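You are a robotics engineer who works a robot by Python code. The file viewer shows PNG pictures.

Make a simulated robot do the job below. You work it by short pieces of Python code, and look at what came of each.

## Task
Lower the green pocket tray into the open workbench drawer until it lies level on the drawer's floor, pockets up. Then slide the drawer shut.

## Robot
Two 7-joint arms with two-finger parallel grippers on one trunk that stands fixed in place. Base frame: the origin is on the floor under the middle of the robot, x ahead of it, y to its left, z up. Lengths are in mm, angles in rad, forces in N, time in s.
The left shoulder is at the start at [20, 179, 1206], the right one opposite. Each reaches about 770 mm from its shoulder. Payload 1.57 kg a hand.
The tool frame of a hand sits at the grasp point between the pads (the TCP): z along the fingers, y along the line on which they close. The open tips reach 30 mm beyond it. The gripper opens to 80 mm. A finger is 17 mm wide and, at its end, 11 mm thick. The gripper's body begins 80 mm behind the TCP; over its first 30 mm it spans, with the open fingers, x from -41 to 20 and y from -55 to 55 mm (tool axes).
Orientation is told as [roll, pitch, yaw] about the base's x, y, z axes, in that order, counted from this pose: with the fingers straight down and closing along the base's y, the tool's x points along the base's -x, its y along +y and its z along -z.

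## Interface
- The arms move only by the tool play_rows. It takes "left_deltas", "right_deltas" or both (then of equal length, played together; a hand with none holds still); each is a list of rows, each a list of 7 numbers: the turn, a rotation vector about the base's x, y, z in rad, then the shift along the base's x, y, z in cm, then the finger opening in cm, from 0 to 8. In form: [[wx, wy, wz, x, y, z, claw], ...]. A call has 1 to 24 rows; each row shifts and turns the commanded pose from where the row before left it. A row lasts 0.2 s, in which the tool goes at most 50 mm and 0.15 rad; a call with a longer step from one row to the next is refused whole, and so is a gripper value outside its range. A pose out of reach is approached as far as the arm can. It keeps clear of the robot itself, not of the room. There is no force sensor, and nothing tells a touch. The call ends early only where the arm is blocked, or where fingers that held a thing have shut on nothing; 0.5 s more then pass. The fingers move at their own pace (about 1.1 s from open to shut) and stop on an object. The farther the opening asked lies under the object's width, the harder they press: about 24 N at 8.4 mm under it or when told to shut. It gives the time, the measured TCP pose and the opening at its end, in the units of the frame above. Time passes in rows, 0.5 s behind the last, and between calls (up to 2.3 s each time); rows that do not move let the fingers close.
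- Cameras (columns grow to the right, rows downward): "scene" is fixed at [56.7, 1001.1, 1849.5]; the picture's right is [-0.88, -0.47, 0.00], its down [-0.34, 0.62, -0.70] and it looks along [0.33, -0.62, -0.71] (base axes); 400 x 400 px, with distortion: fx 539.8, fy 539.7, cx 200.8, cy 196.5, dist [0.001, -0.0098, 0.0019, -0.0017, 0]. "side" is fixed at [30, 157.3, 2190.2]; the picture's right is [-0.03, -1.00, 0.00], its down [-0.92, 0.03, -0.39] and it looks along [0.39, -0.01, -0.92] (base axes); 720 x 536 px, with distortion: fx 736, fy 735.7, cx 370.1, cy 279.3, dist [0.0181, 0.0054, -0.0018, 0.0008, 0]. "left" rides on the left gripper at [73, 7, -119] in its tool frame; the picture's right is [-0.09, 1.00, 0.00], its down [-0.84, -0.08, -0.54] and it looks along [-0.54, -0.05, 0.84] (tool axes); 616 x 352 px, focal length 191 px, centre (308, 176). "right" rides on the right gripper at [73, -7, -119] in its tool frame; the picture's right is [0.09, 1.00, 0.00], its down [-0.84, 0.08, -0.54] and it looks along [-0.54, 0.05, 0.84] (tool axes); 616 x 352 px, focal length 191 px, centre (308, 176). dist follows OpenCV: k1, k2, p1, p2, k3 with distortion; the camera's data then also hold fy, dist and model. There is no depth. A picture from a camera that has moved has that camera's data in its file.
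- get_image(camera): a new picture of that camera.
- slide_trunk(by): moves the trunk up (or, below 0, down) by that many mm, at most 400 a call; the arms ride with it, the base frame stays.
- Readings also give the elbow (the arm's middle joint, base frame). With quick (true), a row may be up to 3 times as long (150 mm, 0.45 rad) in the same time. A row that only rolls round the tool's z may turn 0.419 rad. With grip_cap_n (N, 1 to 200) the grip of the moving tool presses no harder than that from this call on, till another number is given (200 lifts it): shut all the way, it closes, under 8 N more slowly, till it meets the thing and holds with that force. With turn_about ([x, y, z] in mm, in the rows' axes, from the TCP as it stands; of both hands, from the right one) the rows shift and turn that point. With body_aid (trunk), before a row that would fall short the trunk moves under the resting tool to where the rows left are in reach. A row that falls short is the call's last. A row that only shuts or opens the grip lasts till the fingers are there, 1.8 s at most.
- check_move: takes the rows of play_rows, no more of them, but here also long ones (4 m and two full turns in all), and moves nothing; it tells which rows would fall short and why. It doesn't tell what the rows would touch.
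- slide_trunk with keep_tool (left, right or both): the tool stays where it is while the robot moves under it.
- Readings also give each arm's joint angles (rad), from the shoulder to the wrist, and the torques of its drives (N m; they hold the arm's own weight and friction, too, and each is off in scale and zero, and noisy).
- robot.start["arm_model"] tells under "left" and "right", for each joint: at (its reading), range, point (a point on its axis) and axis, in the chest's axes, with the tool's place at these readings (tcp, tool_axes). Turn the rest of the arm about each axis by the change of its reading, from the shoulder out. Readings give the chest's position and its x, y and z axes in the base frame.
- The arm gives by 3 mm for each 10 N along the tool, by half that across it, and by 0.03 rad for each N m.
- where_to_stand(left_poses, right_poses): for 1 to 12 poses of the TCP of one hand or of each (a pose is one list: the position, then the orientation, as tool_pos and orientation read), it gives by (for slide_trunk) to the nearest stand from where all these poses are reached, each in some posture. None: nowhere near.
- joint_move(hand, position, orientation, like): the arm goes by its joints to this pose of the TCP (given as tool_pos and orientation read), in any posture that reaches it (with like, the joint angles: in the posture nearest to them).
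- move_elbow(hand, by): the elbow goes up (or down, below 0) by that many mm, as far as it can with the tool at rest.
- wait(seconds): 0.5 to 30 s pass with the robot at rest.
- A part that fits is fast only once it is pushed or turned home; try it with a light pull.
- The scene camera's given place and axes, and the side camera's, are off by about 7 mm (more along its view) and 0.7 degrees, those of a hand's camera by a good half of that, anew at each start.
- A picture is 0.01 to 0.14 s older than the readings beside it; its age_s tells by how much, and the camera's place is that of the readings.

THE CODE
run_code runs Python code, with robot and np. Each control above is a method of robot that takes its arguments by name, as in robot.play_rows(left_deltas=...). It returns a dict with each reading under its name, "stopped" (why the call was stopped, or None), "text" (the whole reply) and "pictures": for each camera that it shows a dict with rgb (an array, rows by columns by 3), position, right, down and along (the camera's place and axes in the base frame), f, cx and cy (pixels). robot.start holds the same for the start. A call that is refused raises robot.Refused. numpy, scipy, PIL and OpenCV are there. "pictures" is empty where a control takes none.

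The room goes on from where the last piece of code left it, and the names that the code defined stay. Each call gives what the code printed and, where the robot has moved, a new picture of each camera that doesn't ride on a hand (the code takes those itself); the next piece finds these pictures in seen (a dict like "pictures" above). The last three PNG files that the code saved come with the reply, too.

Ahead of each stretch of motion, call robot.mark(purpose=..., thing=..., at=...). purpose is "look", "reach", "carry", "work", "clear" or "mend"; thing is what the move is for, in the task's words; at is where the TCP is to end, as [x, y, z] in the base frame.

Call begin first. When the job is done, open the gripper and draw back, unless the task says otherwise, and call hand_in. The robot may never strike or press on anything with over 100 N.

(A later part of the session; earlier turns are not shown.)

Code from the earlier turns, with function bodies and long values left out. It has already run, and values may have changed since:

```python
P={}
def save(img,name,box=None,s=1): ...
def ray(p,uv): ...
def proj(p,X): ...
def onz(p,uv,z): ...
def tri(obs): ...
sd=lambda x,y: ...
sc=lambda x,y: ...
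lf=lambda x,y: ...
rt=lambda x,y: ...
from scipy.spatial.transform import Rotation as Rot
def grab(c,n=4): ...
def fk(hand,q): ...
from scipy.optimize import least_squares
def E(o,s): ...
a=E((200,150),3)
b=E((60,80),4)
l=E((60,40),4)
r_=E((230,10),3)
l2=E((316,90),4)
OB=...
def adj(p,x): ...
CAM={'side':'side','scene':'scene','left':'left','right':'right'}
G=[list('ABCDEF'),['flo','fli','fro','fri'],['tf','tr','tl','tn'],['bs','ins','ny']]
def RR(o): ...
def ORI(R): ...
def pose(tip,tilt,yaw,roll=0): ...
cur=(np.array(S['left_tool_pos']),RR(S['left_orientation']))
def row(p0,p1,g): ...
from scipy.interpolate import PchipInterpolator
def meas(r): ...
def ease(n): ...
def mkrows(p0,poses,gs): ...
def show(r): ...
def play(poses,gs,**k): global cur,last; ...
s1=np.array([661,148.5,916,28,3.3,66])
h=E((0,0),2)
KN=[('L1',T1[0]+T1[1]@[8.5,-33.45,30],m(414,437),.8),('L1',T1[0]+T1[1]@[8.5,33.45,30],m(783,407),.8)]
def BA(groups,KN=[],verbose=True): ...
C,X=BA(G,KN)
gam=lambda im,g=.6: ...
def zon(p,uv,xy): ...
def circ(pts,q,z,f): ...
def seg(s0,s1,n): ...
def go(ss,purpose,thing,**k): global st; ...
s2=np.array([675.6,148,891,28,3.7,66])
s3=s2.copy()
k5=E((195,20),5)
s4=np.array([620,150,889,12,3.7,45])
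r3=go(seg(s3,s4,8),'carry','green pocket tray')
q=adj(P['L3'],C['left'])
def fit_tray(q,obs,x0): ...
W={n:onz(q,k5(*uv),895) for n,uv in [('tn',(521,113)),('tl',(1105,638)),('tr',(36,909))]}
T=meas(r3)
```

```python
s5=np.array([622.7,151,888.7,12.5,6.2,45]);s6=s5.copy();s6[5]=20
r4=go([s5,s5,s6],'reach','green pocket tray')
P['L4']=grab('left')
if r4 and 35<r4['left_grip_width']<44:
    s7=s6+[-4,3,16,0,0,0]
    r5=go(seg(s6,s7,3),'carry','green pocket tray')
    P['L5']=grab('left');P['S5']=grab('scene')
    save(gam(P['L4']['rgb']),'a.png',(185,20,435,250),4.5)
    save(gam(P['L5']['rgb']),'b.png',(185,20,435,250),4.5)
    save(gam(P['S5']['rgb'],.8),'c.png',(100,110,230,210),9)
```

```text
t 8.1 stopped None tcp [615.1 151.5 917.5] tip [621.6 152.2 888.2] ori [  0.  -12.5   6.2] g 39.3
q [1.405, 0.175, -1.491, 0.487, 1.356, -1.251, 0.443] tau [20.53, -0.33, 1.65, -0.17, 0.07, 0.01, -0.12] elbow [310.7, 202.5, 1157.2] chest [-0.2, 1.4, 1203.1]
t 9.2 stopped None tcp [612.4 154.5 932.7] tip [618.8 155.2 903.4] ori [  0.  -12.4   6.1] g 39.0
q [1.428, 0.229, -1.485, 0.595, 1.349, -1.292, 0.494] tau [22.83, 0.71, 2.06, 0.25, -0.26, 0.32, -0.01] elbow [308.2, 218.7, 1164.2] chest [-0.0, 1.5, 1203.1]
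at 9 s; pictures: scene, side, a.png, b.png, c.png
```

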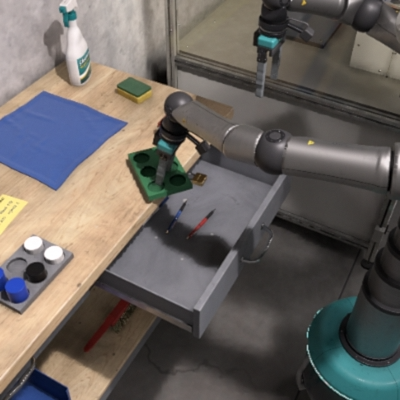

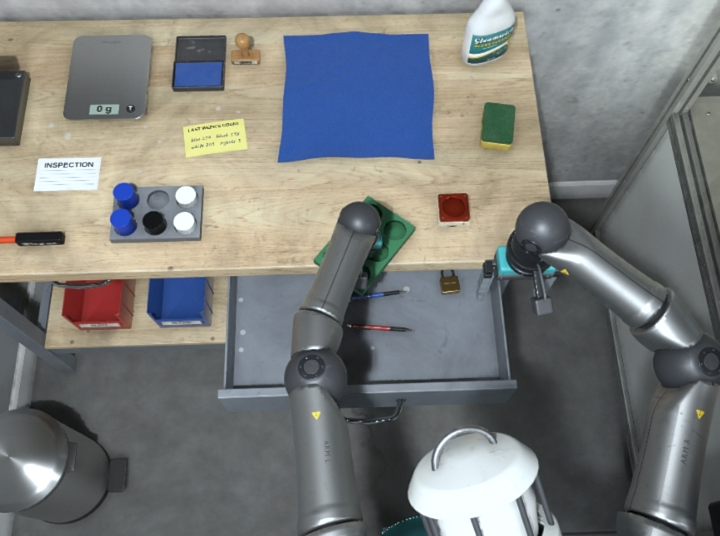

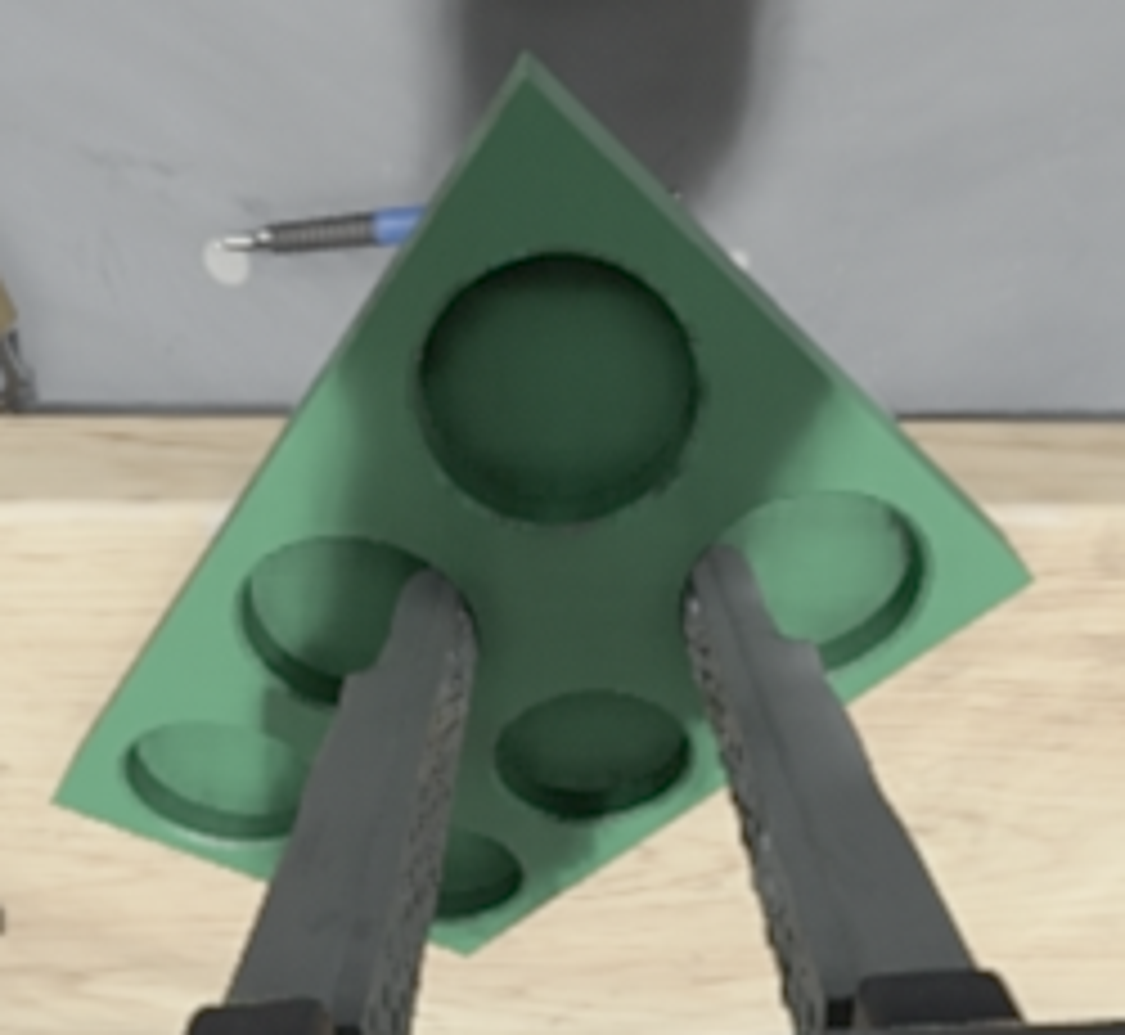

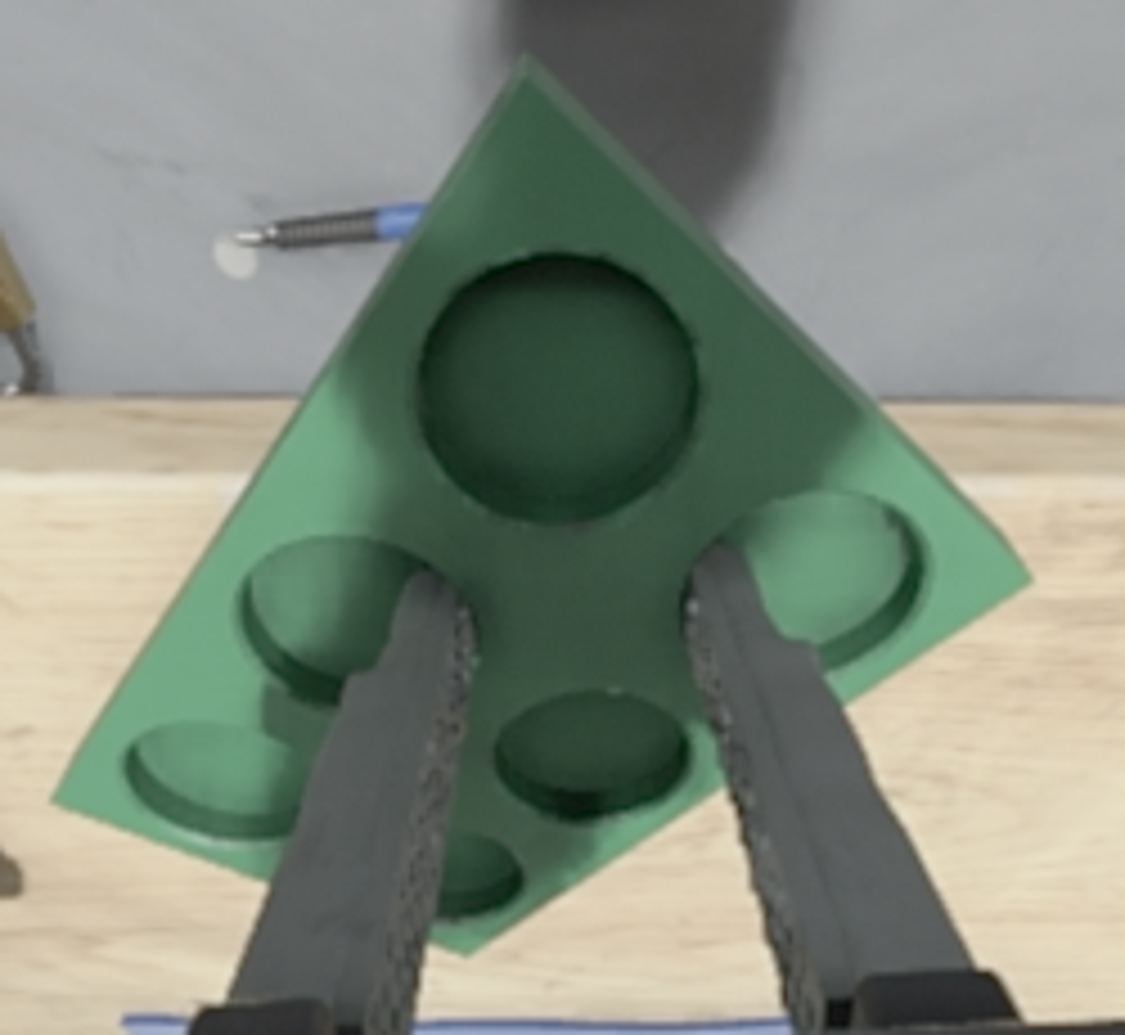

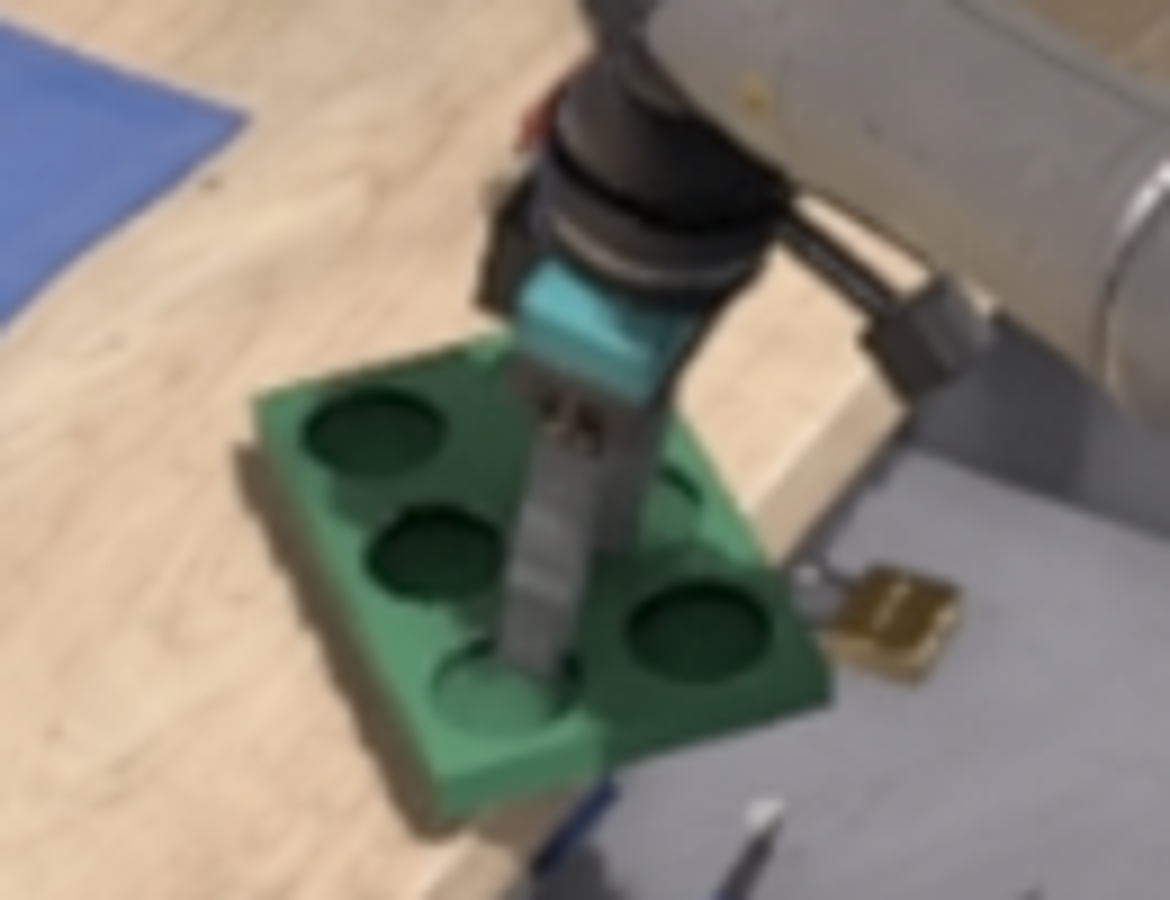

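```python
k45=E((185,20),4.5)
q=adj(P['L5'],C['left'])
xt,e=fit_tray(q,dict(tn=k45(524,79),tl=k45(1035,578),tr=k45(49,802),tf=k45(467,958)),np.array([640,135,910,0,0,-.68]))
print(xt[:3].round(1),np.degrees(xt[3:]).round(1),e)
T5=meas(r5)
Rt=Rot.from_euler('z',xt[5]).as_matrix()
corn=np.array([[xt[0],xt[1],910.2]+Rt@[a_,b_,-14] for a_,b_ in[(86.6,57.4),(86.6,-57.4),(-86.6,-57.4),(-86.6,57.4)]])
cornT=(corn-T5[0])@T5[1]
def corners(s):
    p=pose(s[:3],s[3],s[4]);return p[0]+cornT@p[1].T
yw=6.1-np.degrees(xt[5]);print('yaw',yw)
def sm(t): t=np.clip(t,0,1);return t*t*(3-2*t)
ss=[]
for i in range(1,23):
    u=sm(i/13);w=sm((i-10.5)/11.5);f=sm((i-16)/6)
    s=s7.copy();s[0]+=(465-s7[0])*u+14*f;s[1]+=(300-s7[1])*u;s[4]+=(yw-s7[4])*u;s[2]+=(748-s7[2])*w+6*np.sin(np.pi*min(i/11,1))
    ss.append(s);c=corners(s);print(i,s.round(),c.min(0).round(),c.max(0).round())
ok=all((corners(s)[:,2].min()>890 or (corners(s)[:,0].max()<598 and corners(s)[:,0].min()>398)) for s in ss)
print(ok)
if ok and abs(yw-45.5)<3:
    r6=go(ss,'carry','green pocket tray')
    P['L6']=grab('left');P['S6']=grab('scene');P['R6']=grab('right')
    save(gam(P['L6']['rgb'],.8),'a.png',None,2)
    save(gam(P['S6']['rgb'],.8),'b.png',(80,180,280,350),6)
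    save(P['R6']['rgb'],'c.png',(330,40,600,220),4.5)
```

```text
[640.9 137.2 911.2] [ -0.1  -0.  -38.8] 0.2318716778690657
yaw 44.90355881054976
1 [616. 156. 906.  12.   7.  20.] [535.  40. 899.] [742. 237. 899.]
2 [609. 163. 908.  12.   9.  20.] [528.  49. 901.] [736. 244. 901.]
3 [598. 174. 909.  12.  11.  20.] [518.  62. 902.] [725. 253. 902.]
4 [584. 187. 910.  12.  15.  20.] [505.  80. 903.] [712. 266. 903.]
5 [568. 202. 911.  12.  19.  20.] [491. 100. 903.] [697. 279. 904.]
6 [551. 219. 911.  12.  23.  20.] [475. 123. 903.] [679. 293. 904.]
7 [533. 235. 910.  12.  28.  20.] [460. 146. 903.] [660. 307. 903.]
8 [516. 252. 909.  12.  32.  20.] [446. 170. 902.] [641. 320. 902.]
9 [500. 267. 908.  12.  36.  20.] [434. 193. 901.] [622. 332. 901.]
10 [486. 280. 906.  12.  40.  20.] [423. 212. 899.] [606. 343. 899.]
11 [475. 291. 904.  12.  42.  20.] [414. 228. 897.] [592. 350. 897.]
12 [468. 298. 897.  12.  44.  20.] [409. 239. 890.] [583. 355. 890.]
13 [465. 300. 886.  12.  45.  20.] [407. 242. 878.] [580. 357. 879.]
14 [465. 300. 870.  12.  45.  20.] [407. 242. 863.] [580. 357. 863.]
15 [465. 300. 851.  12.  45.  20.] [407. 242. 844.] [580. 357. 844.]
16 [465. 300. 831.  12.  45.  20.] [407. 242. 824.] [580. 357. 824.]
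17 [466. 300. 811.  12.  45.  20.] [408. 242. 804.] [581. 357. 804.]
18 [469. 300. 792.  12.  45.  20.] [411. 242. 784.] [584. 357. 785.]
19 [472. 300. 774.  12.  45.  20.] [414. 242. 767.] [587. 357. 767.]
20 [475. 300. 761.  12.  45.  20.] [417. 242. 753.] [591. 357. 754.]
21 [478. 300. 751.  12.  45.  20.] [420. 242. 744.] [593. 357. 744.]
22 [479. 300. 748.  12.  45.  20.] [421. 242. 741.] [594. 357. 741.]
True
t 13.8 stopped None tcp [473.4 296.2 777.7] tip [477.9 300.8 748.4] ori [  0.2 -12.4  45.1] g 39.0
q [1.143, 0.778, -1.67, 1.264, 1.141, -1.065, 1.447] tau [17.08, 2.45, 3.41, 0.22, -0.42, 0.14, 0.0] elbow [227.3, 363.5, 1110.0] chest [-0.5, 0.1, 1205.1]
at 14 s; pictures: scene, side, a.png, b.png, c.png
```

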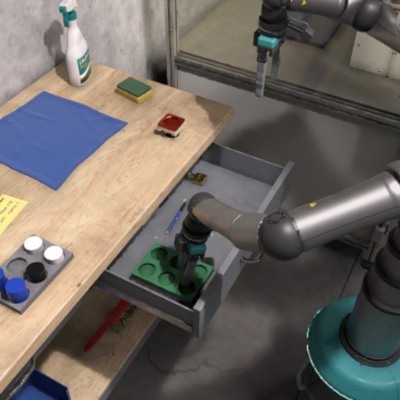

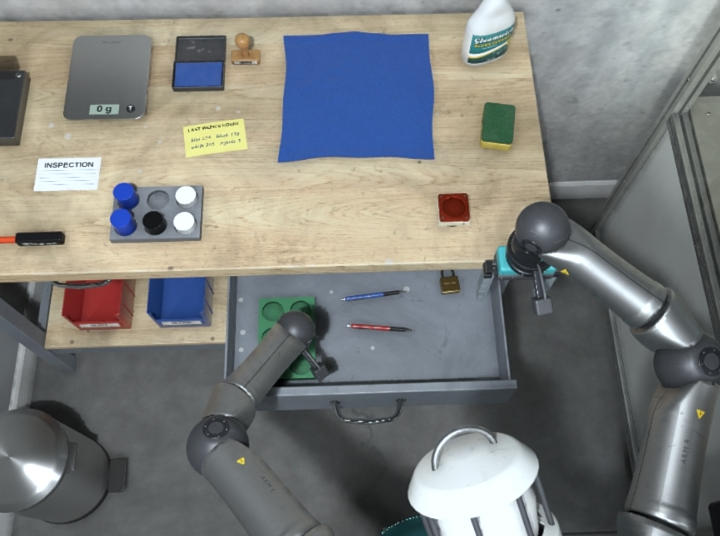

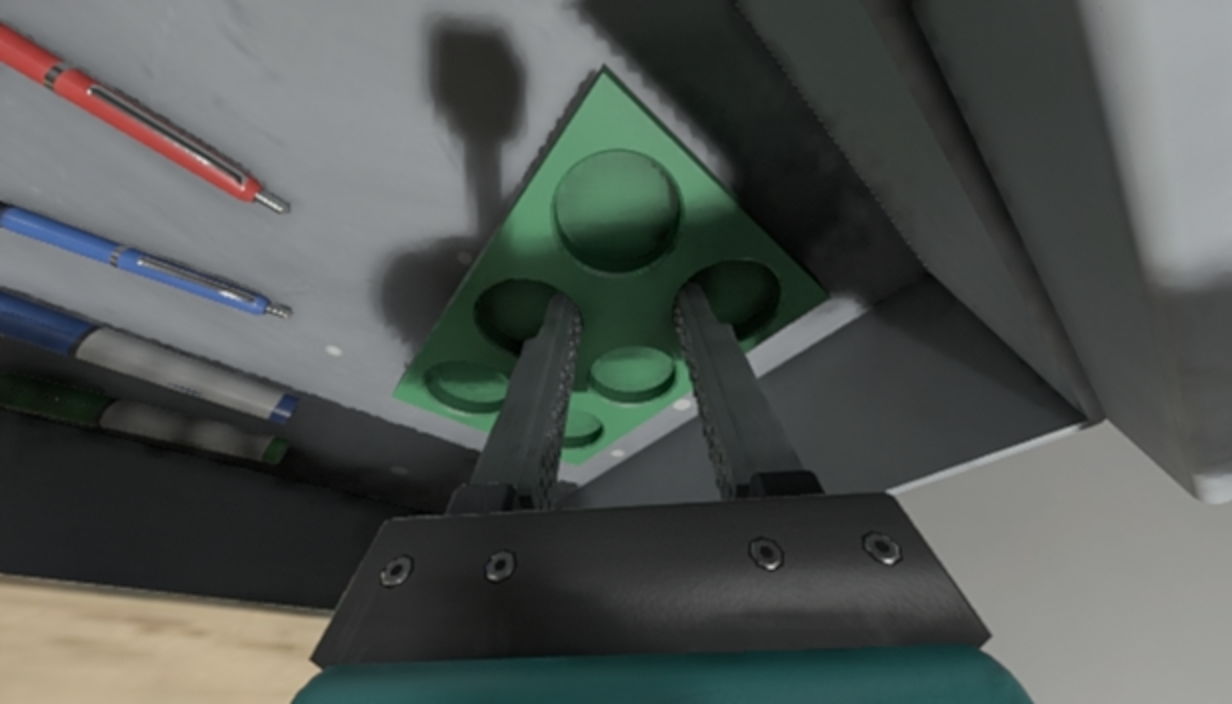

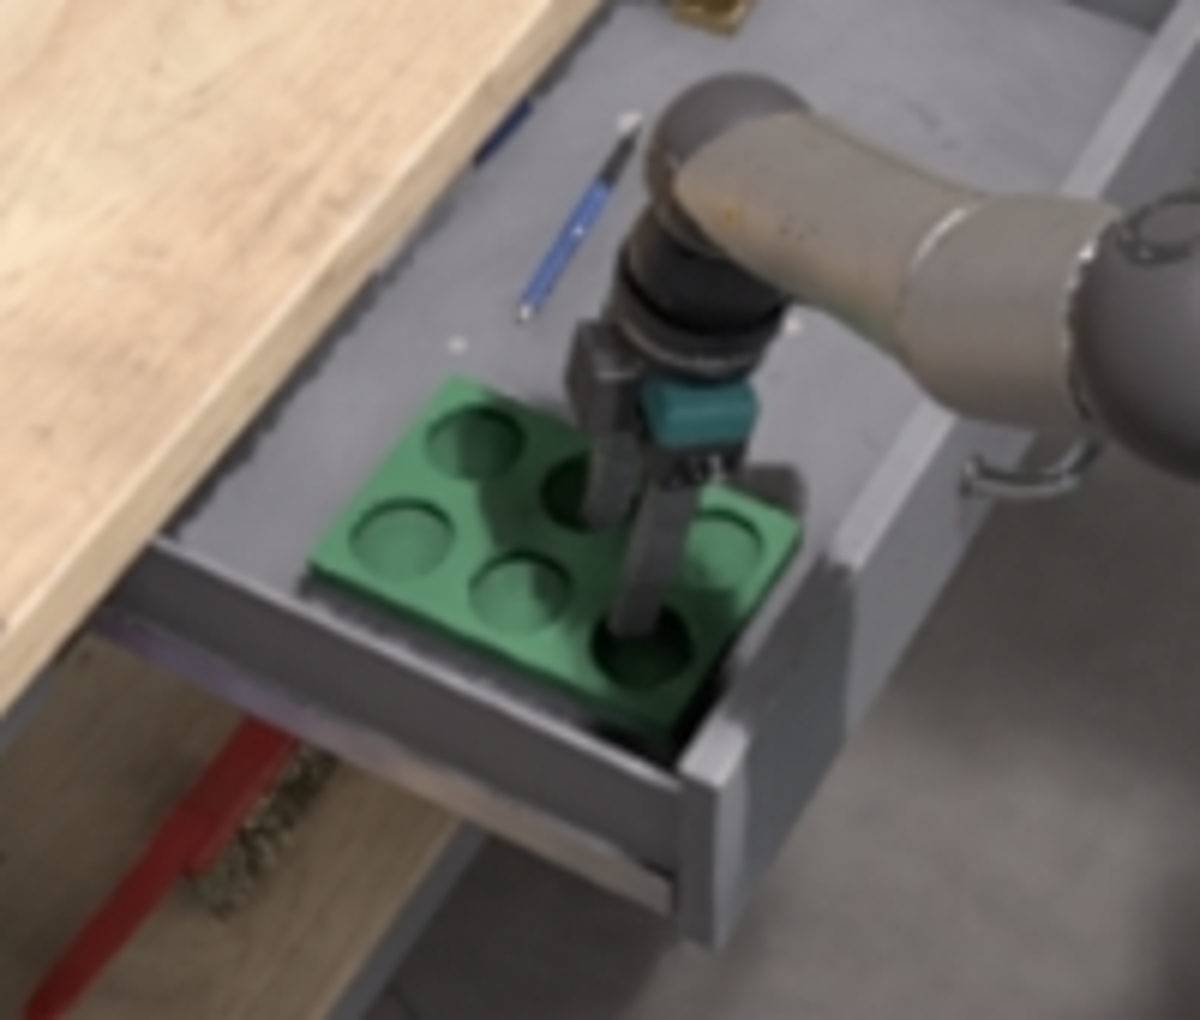

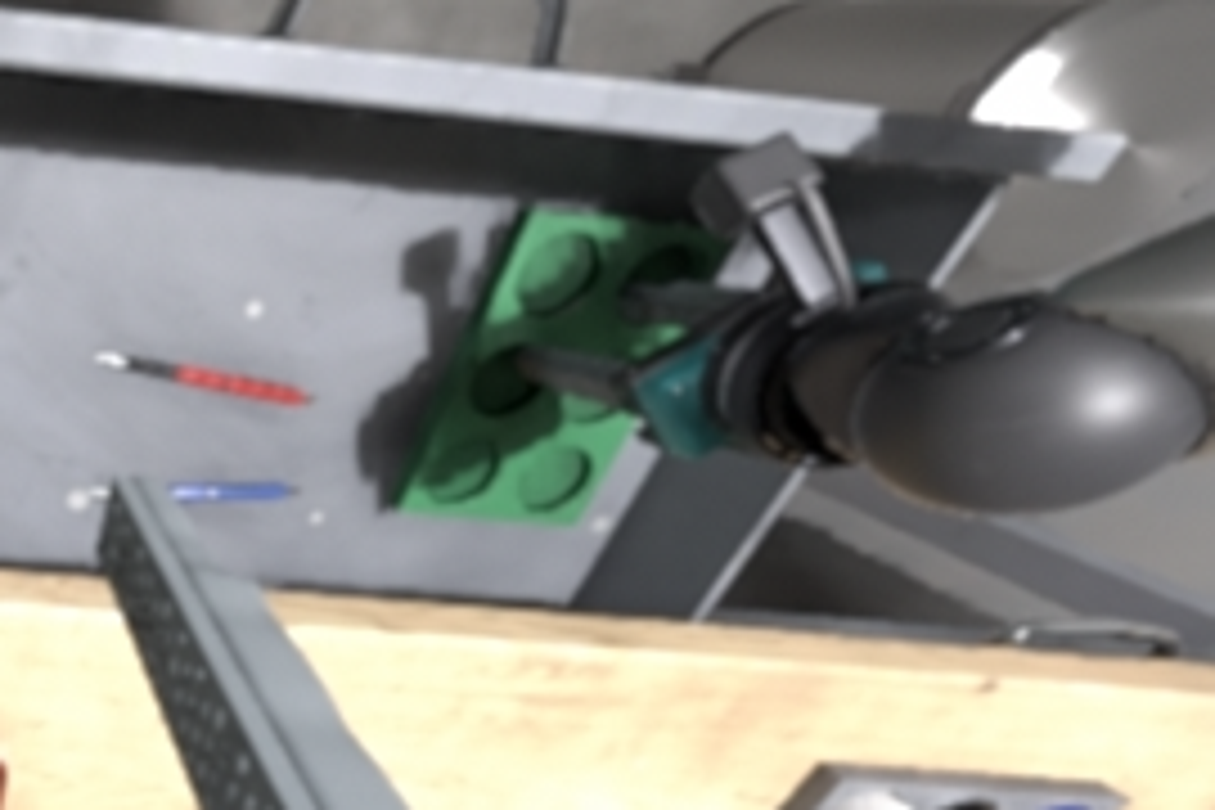

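```python
CAM['L6']='left';CAM['L3']='left'
OB['L6']=dict(B=h(464,258),C=h(334,350),F=h(683,405))
OB['L3']=dict(D=k5(214,321),C=k5(770,295))
OB['L1'].pop('bs');OB['L1'].pop('D')
C2,X2=BA(G,KN)
Q={c:adj(P[c],C2[CAM.get(c,c)]) for c in OB}
print('handle mid',tri([(Q['side'],a(507,816)),(Q['left'],l(578,52)),(Q['right'],r_(598,56)),(Q['scene'],b(832,672))]))
print('roots',tri([(Q['side'],a(403,760)),(Q['scene'],b(729,717))]),tri([(Q['side'],a(603,751)),(Q['scene'],b(813,587))]))
print('front bottom',tri([(Q['side'],a(85,786)),(Q['scene'],b(558,1032))]))
print('handle outer',onz(Q['left'],l(578,43),778),onz(Q['right'],r_(598,46),778),onz(Q['side'],a(507,823),776))
print('other handle',onz(Q['left'],l2(490,246),778),onz(Q['side'],(81,286),778))
print('other front bottom',onz(Q['left'],l2(92,294),716),onz(Q['left'],l2(740,238),716))
save(gam(P['S6']['rgb'],.7),'a.png',(0,250,200,400),6)
```

```text
side {'A': 0.1, 'B': 0.3, 'C': 0.4, 'D': 0.2, 'E': 0.2, 'F': 0.2, 'bs': 0.1, 'flo': 0.1, 'fli': 0.3, 'fro': 0.5, 'fri': 0.1, 'cl': 0.1, 'cr': 0.3, 'tf': 0.3, 'tr': 0.2, 'tl': 0.1, 'tn': 0.7, 'ins': 0.2, 'ny': 0.2}
scene {'A': 0.2, 'B': 0.1, 'C': 0.2, 'cr': 0.6, 'flo': 0.4, 'fli': 0.1, 'tf': 0.3, 'tr': 0.4, 'tl': 0.2, 'cl': 0.6}
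left {'A': 0.1, 'B': 0.2, 'D': 0.2, 'E': 0.2, 'F': 0.1, 'bs': 0.1, 'flo': 0.3, 'fli': 0.6, 'fro': 0.6, 'fri': 0.4, 'cl': 0.4, 'ins': 0.4, 'ny': 0.4}
right {'A': 0.1, 'B': 0.4, 'C': 0.2, 'D': 0.4, 'E': 0.1, 'F': 0.4, 'fro': 0.6, 'fri': 0.5, 'flo': 0.6, 'fli': 0.1, 'tf': 0.2, 'tr': 0.6, 'tl': 0.2, 'tn': 1.2, 'ins': 0.3}
L1 {'tf': 0.2, 'tr': 0.2, 'tl': 0.2, 'tn': 0.1, 'cr': 0.3}
L6 {'B': 0.3, 'C': 0.2, 'F': 0.5}
L3 {'D': 0.1, 'C': 0.1}
known L1 [ 1.1 -0.1]
known L1 [ 0.3 -0.1]
side [-4.8 -0.6 -0.9] [-0.04  0.77  0.01]
scene [ 2.9  3.7 -3.5] [ 0.34  0.07 -0.54]
left [-1.2 -0.3  3.5] [-0.13 -0.56 -0.31]
right [ 1.3  4.8 -0.1] [ 0.01 -0.06  0.01]
A [488.4 123.9 724.5] [1.  0.9 1.5]
B [516.8 238.1 724.5] [0.9 0.8 1.5]
C [616.7 207.2 724.5] [1.  0.7 1.4]
D [618.9  45.7 724.4] [1.  0.8 1.5]
E [492.9 395.2 724.5] [1.2 1.1 1.5]
F [530.5 393.5 724.5] [1.2 1.2 1.4]
bs [615.9  89.1 877.6] [1.4 1.  2.1]
cl [845.1 308.8 880. ] [2.2 1.2 2.9]
cr [841.6 -13.5 885.2] [1.9 1.2 1.6]
fli [381.1 418.  835.9] [0.9 1.1 1.6]
flo [365.7 417.6 835.9] [0.9 1.1 1.6]
fri [ 382.8 -142.6  836. ] [1.1 1.  1.6]
fro [ 366.8 -141.8  835.8] [1.1 1.  1.6]
ins [790.3 798.1 877.6] [2.2 2.4 2.1]
ny [881.  373.1 877.6] [2.2 1.4 2.1]
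tf [801.7 113.4 894.2] [1.5 0.9 1.1]
tl [671.5 228.2 894. ] [1.1 0.8 1.1]
tn [596.1 142.6 894. ] [0.9 0.6 1.1]
tr [724.5  27.5 894.3] [1.3 0.9 1.1]
handle mid (array([322.4, 137.8, 776.9]), [1.5, 2.1, 1.2, 3.2])
roots (array([361.4, 203. , 779.3]), [0.2, 0.2]) (array([362.7,  72.9, 775.3]), [1.8, 1.8])
front bottom (array([365.1, 418.2, 718.5]), [0.3, 0.3])
handle outer [318.99122406 142.19376303 778.        ] [318.66167942 135.6134092  778.        ] [319.40085506 137.06921465 776.        ]
other handle [615.40034562 718.83850945 778.        ] [622.9921572  720.33862593 778.        ]
other front bottom [665.3997318  442.96018527 716.        ] [659.24988038 956.20013964 716.        ]
at 14 s; pictures: a.png
```

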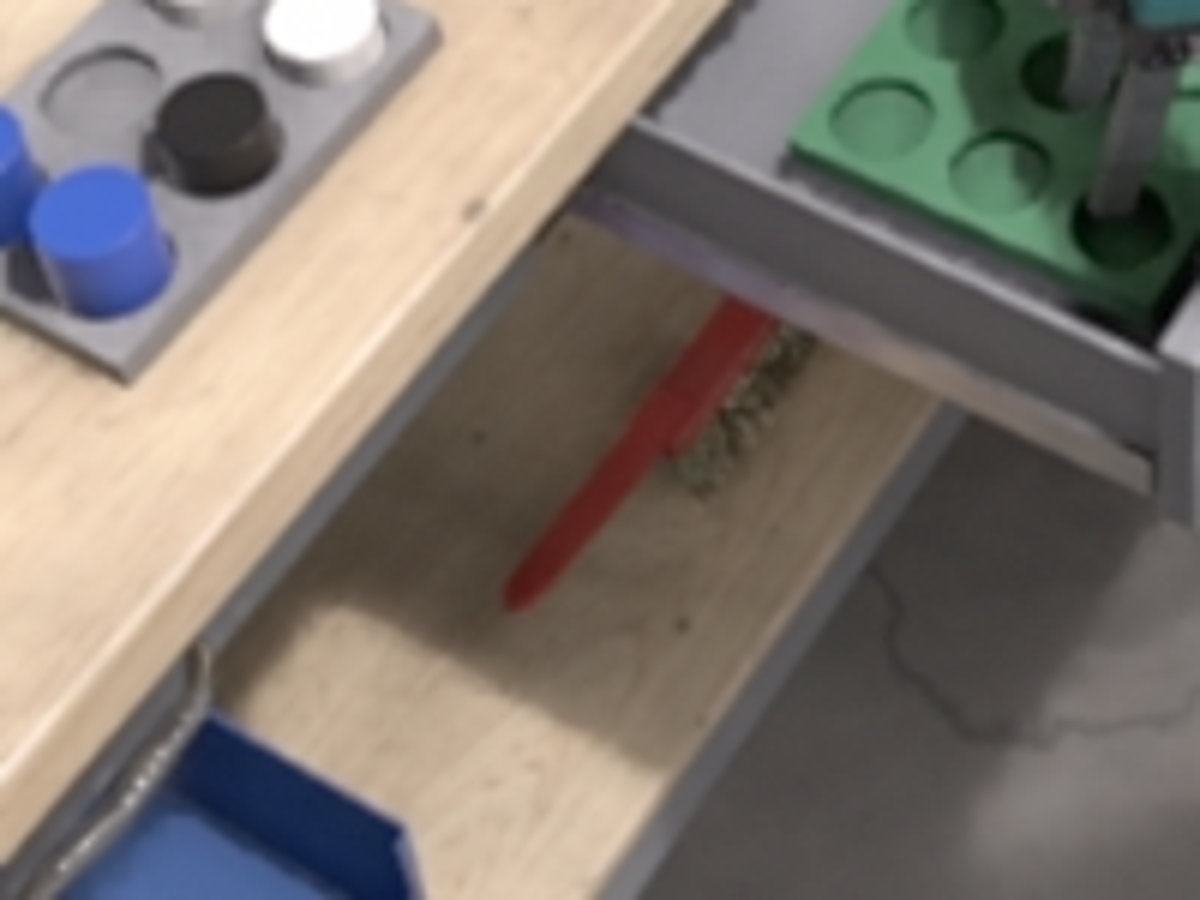

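```python
s8=st.copy();s9_=s8.copy();s9_[0]+=5;s9_[2]=731
r7=go(seg(s8,s9_,5),'carry','green pocket tray')
P['L7']=grab('left');P['S7']=grab('scene')
save(gam(P['L7']['rgb']),'a.png',(185,20,435,250),4.5)
save(gam(P['S7']['rgb'],.8),'b.png',(80,180,280,350),6)
save(gam(P['L6']['rgb']),'c.png',(185,20,435,250),4.5)
def pushpose(xb,tilt,g=20):
    t=np.radians(tilt);return np.array([xb-13.5*np.cos(t)+15*np.sin(t),138,777-13.5*np.sin(t)-15*np.cos(t),tilt,0,g])
so=s9_.copy();so[5]=60
K=np.array([so,so+[0,0,25,0,0,0],[470,285,830,12,38,55],[425,235,873,11,25,42],[345,172,871,10,10,28],[300,143,825,11,2,20],pushpose(323.5-14,14)])
tt=[0,2.5,6,9,12.5,15.5,19]
from scipy.interpolate import CubicSpline
sp=PchipInterpolator(tt,K);path=[sp(i) for i in range(1,20)]
for s in path: print(s.round())
push=[pushpose(309.5+(615-309.5)*e,14+31*e) for e in ease(4)]
ps=[pose(s[:3],s[3],s[4]) for s in path+push]
print(robot.check_move(left_deltas=mkrows(cur,ps,[s[5] for s in path+push]))['text'])
```

```text
t 15.1 stopped None tcp [481.  295.3 764.4] tip [485.5 299.7 735.1] ori [ -0.1 -12.2  45. ] g 39.0
q [1.117, 0.737, -1.662, 1.182, 1.148, -1.033, 1.412] tau [12.2, 2.37, 1.87, 0.1, -0.02, 0.06, 0.02] elbow [231.6, 353.7, 1100.0] chest [-0.9, -0.5, 1205.6]
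[484. 300. 739.  12.  45.  60.]
[484. 300. 750.  12.  45.  60.]
[484. 300. 764.  12.  45.  60.]
[481. 297. 785.  12.  43.  59.]
[476. 292. 809.  12.  41.  57.]
[470. 285. 830.  12.  38.  55.]
[459. 273. 849.  12.  34.  52.]
[443. 254. 866.  11.  30.  47.]
[425. 235. 873.  11.  25.  42.]
[404. 216. 873.  11.  20.  38.]
[379. 197. 872.  10.  16.  34.]
[355. 179. 872.  10.  12.  30.]
[335. 166. 868.  10.   8.  26.]
[316. 154. 854.  10.   5.  23.]
[302. 145. 834.  11.   3.  20.]
[300. 142. 816.  11.   2.  20.]
[300. 140. 798.  12.   1.  20.]
[300. 138. 779.  13.   0.  20.]
[300. 138. 759.  14.   0.  20.]
every row is in reach
at 15 s; pictures: scene, side, a.png, b.png, c.png
```

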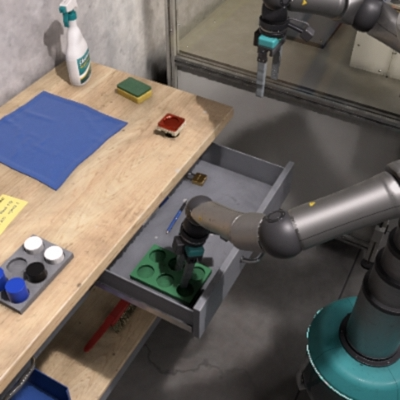

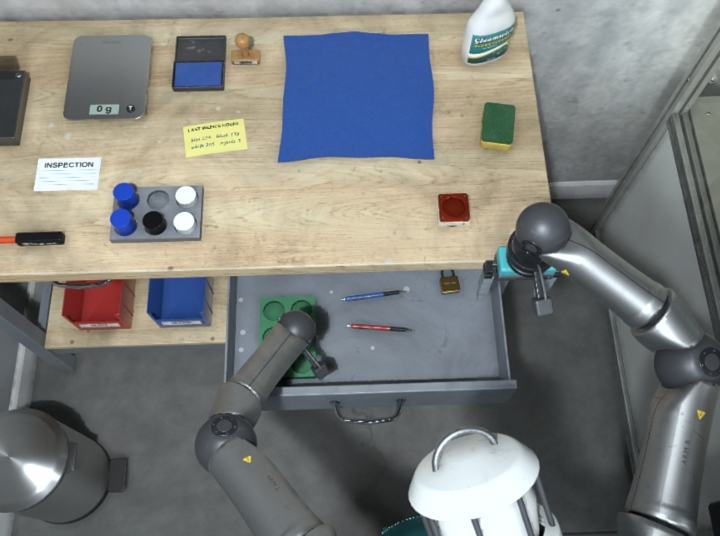

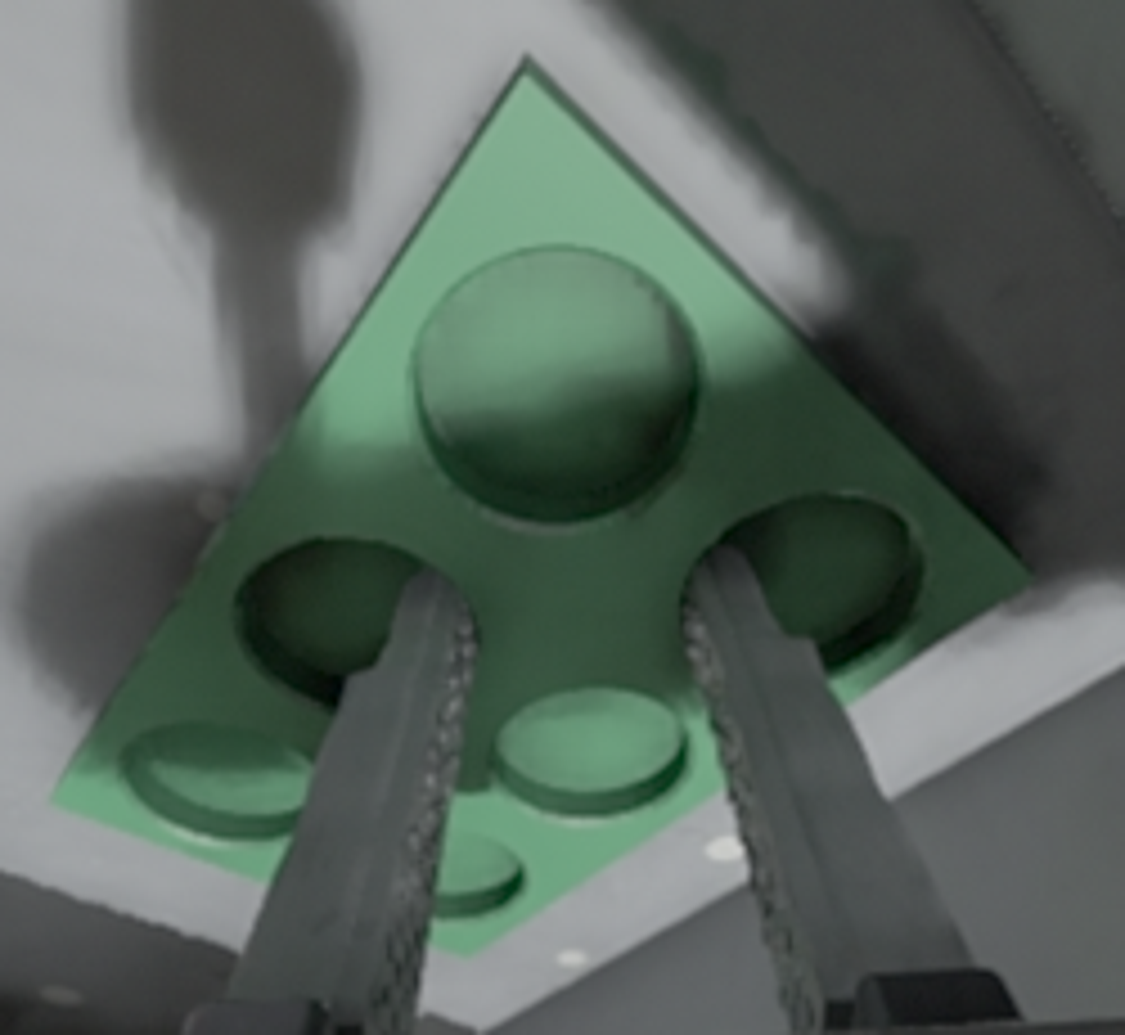

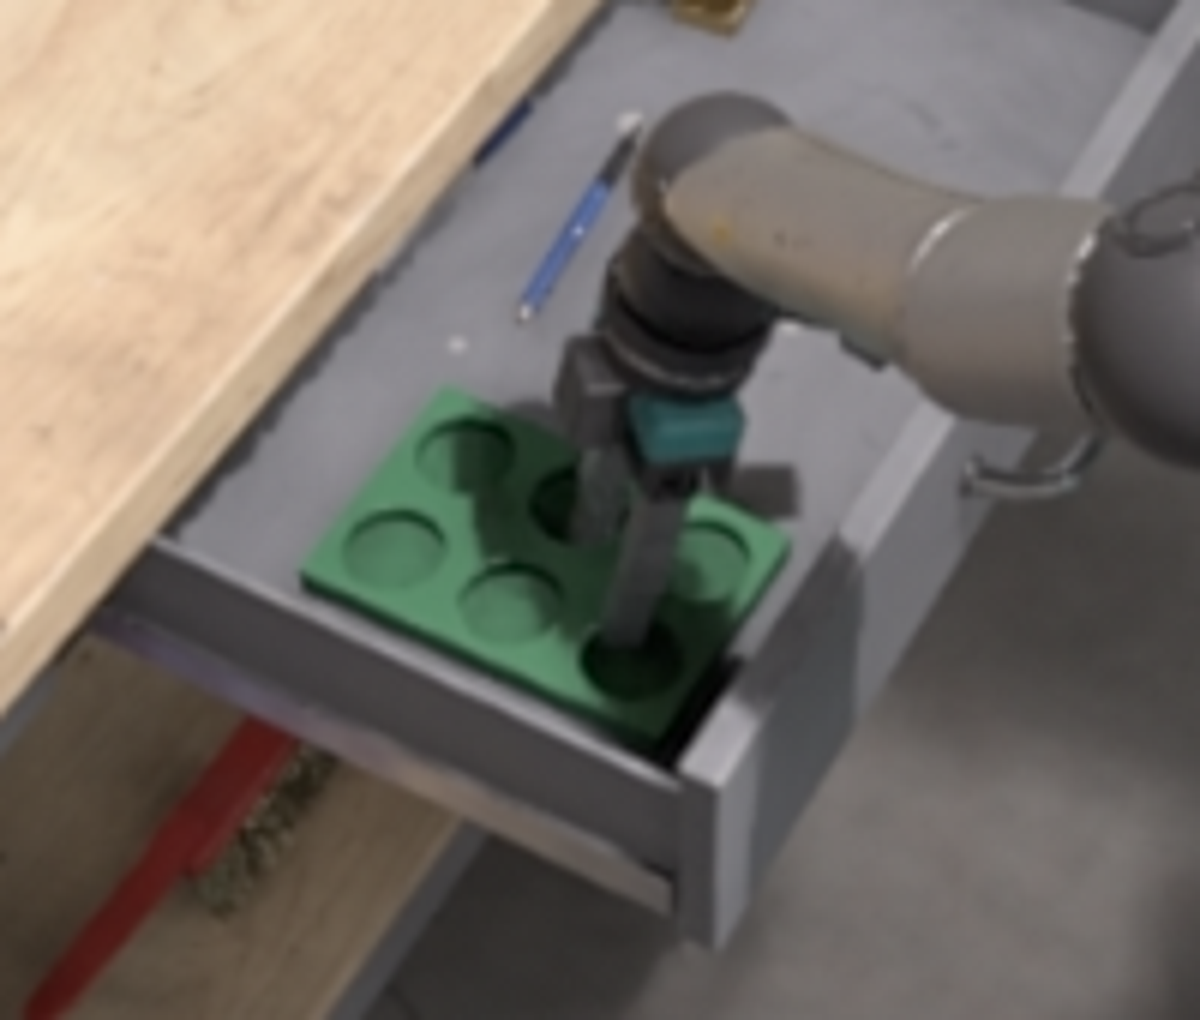

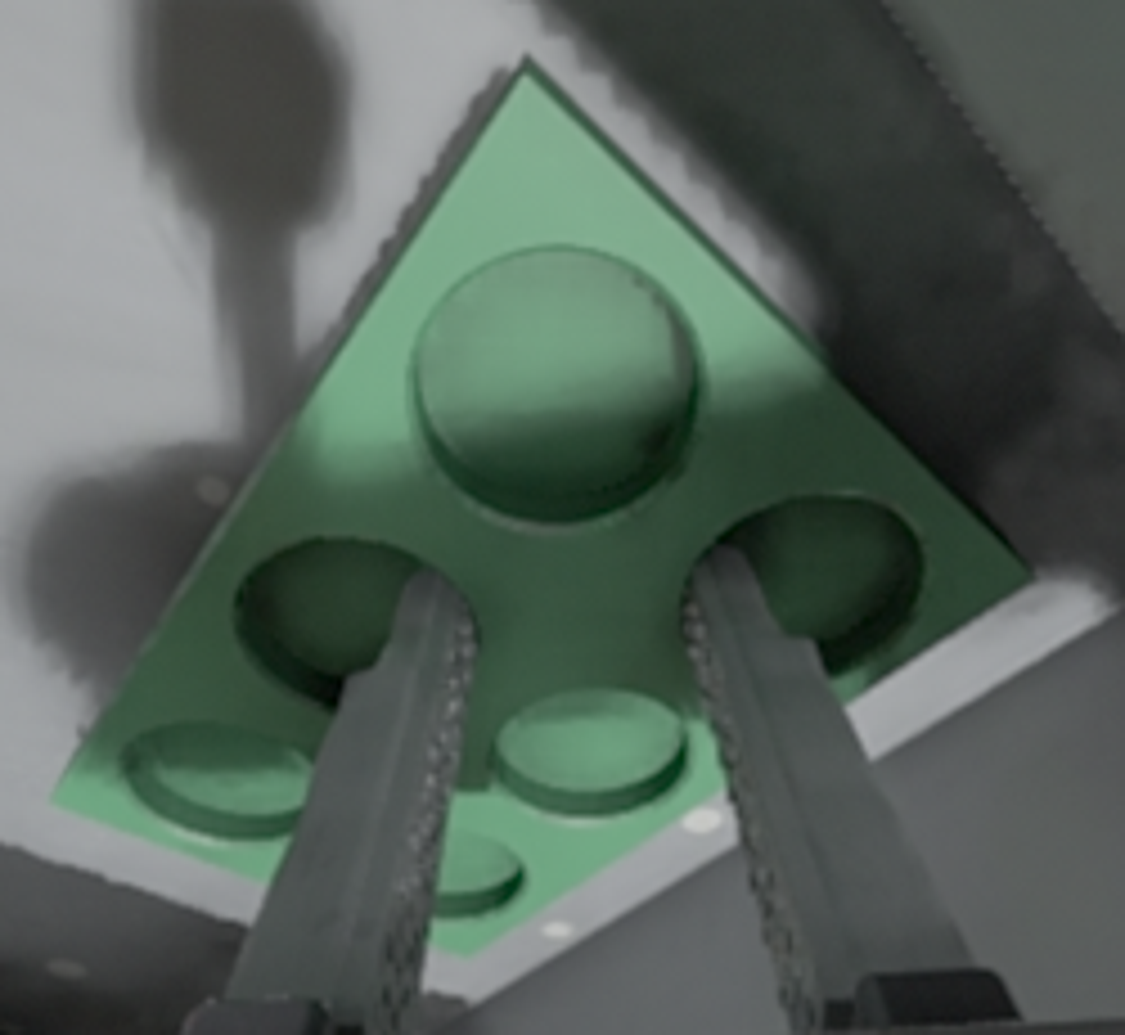

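```python
so=s9_.copy();so[5]=56;so[2]=735;so[0]+=1
ro=go([so,so,so],'clear','green pocket tray')
if ro and ro['left_grip_width']>50:
    K=np.array([so,so+[0,0,25,0,0,0],[470,285,830,12,38,55],[425,235,873,11,25,42],[345,172,871,10,10,28],[300,143,825,11,2,20],pushpose(323.5-14,14)])
    sp=PchipInterpolator(tt,K);path=[sp(i) for i in list(range(1,19))+[18.7,19]]
    r8=go(path,'reach','drawer')
    P['L8']=grab('left');P['S8']=grab('scene');P['D8']=grab('side')
    save(gam(P['L8']['rgb'],.8),'a.png',None,2)
    save(gam(P['S8']['rgb'],.8),'b.png',(90,160,310,350),5.5)
    save(P['D8']['rgb'],'c.png',(200,250,540,460),3.5)
```

```text
t 15.8 stopped None tcp [480.9 295.7 764.1] tip [485.4 300.1 734.8] ori [ -0.1 -12.2  45. ] g 55.7
q [1.115, 0.738, -1.662, 1.185, 1.148, -1.033, 1.414] tau [14.5, 3.09, 2.62, -0.08, -0.21, -0.07, 0.0] elbow [230.1, 355.8, 1099.5] chest [-0.4, -0.4, 1205.4]
t 20.1 stopped None tcp [292.5 136.1 788.2] tip [299.5 136.2 759. ] ori [  0.2 -13.6  -0.2] g 19.8
q [1.058, 0.86, -1.864, 2.169, 0.621, -1.232, 1.562] tau [10.66, 1.9, 2.53, 1.99, -0.29, 0.07, -0.01] elbow [198.6, 380.8, 1094.4] chest [0.7, -0.1, 1205.5]
at 20 s; pictures: scene, side, a.png, b.png, c.png
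```

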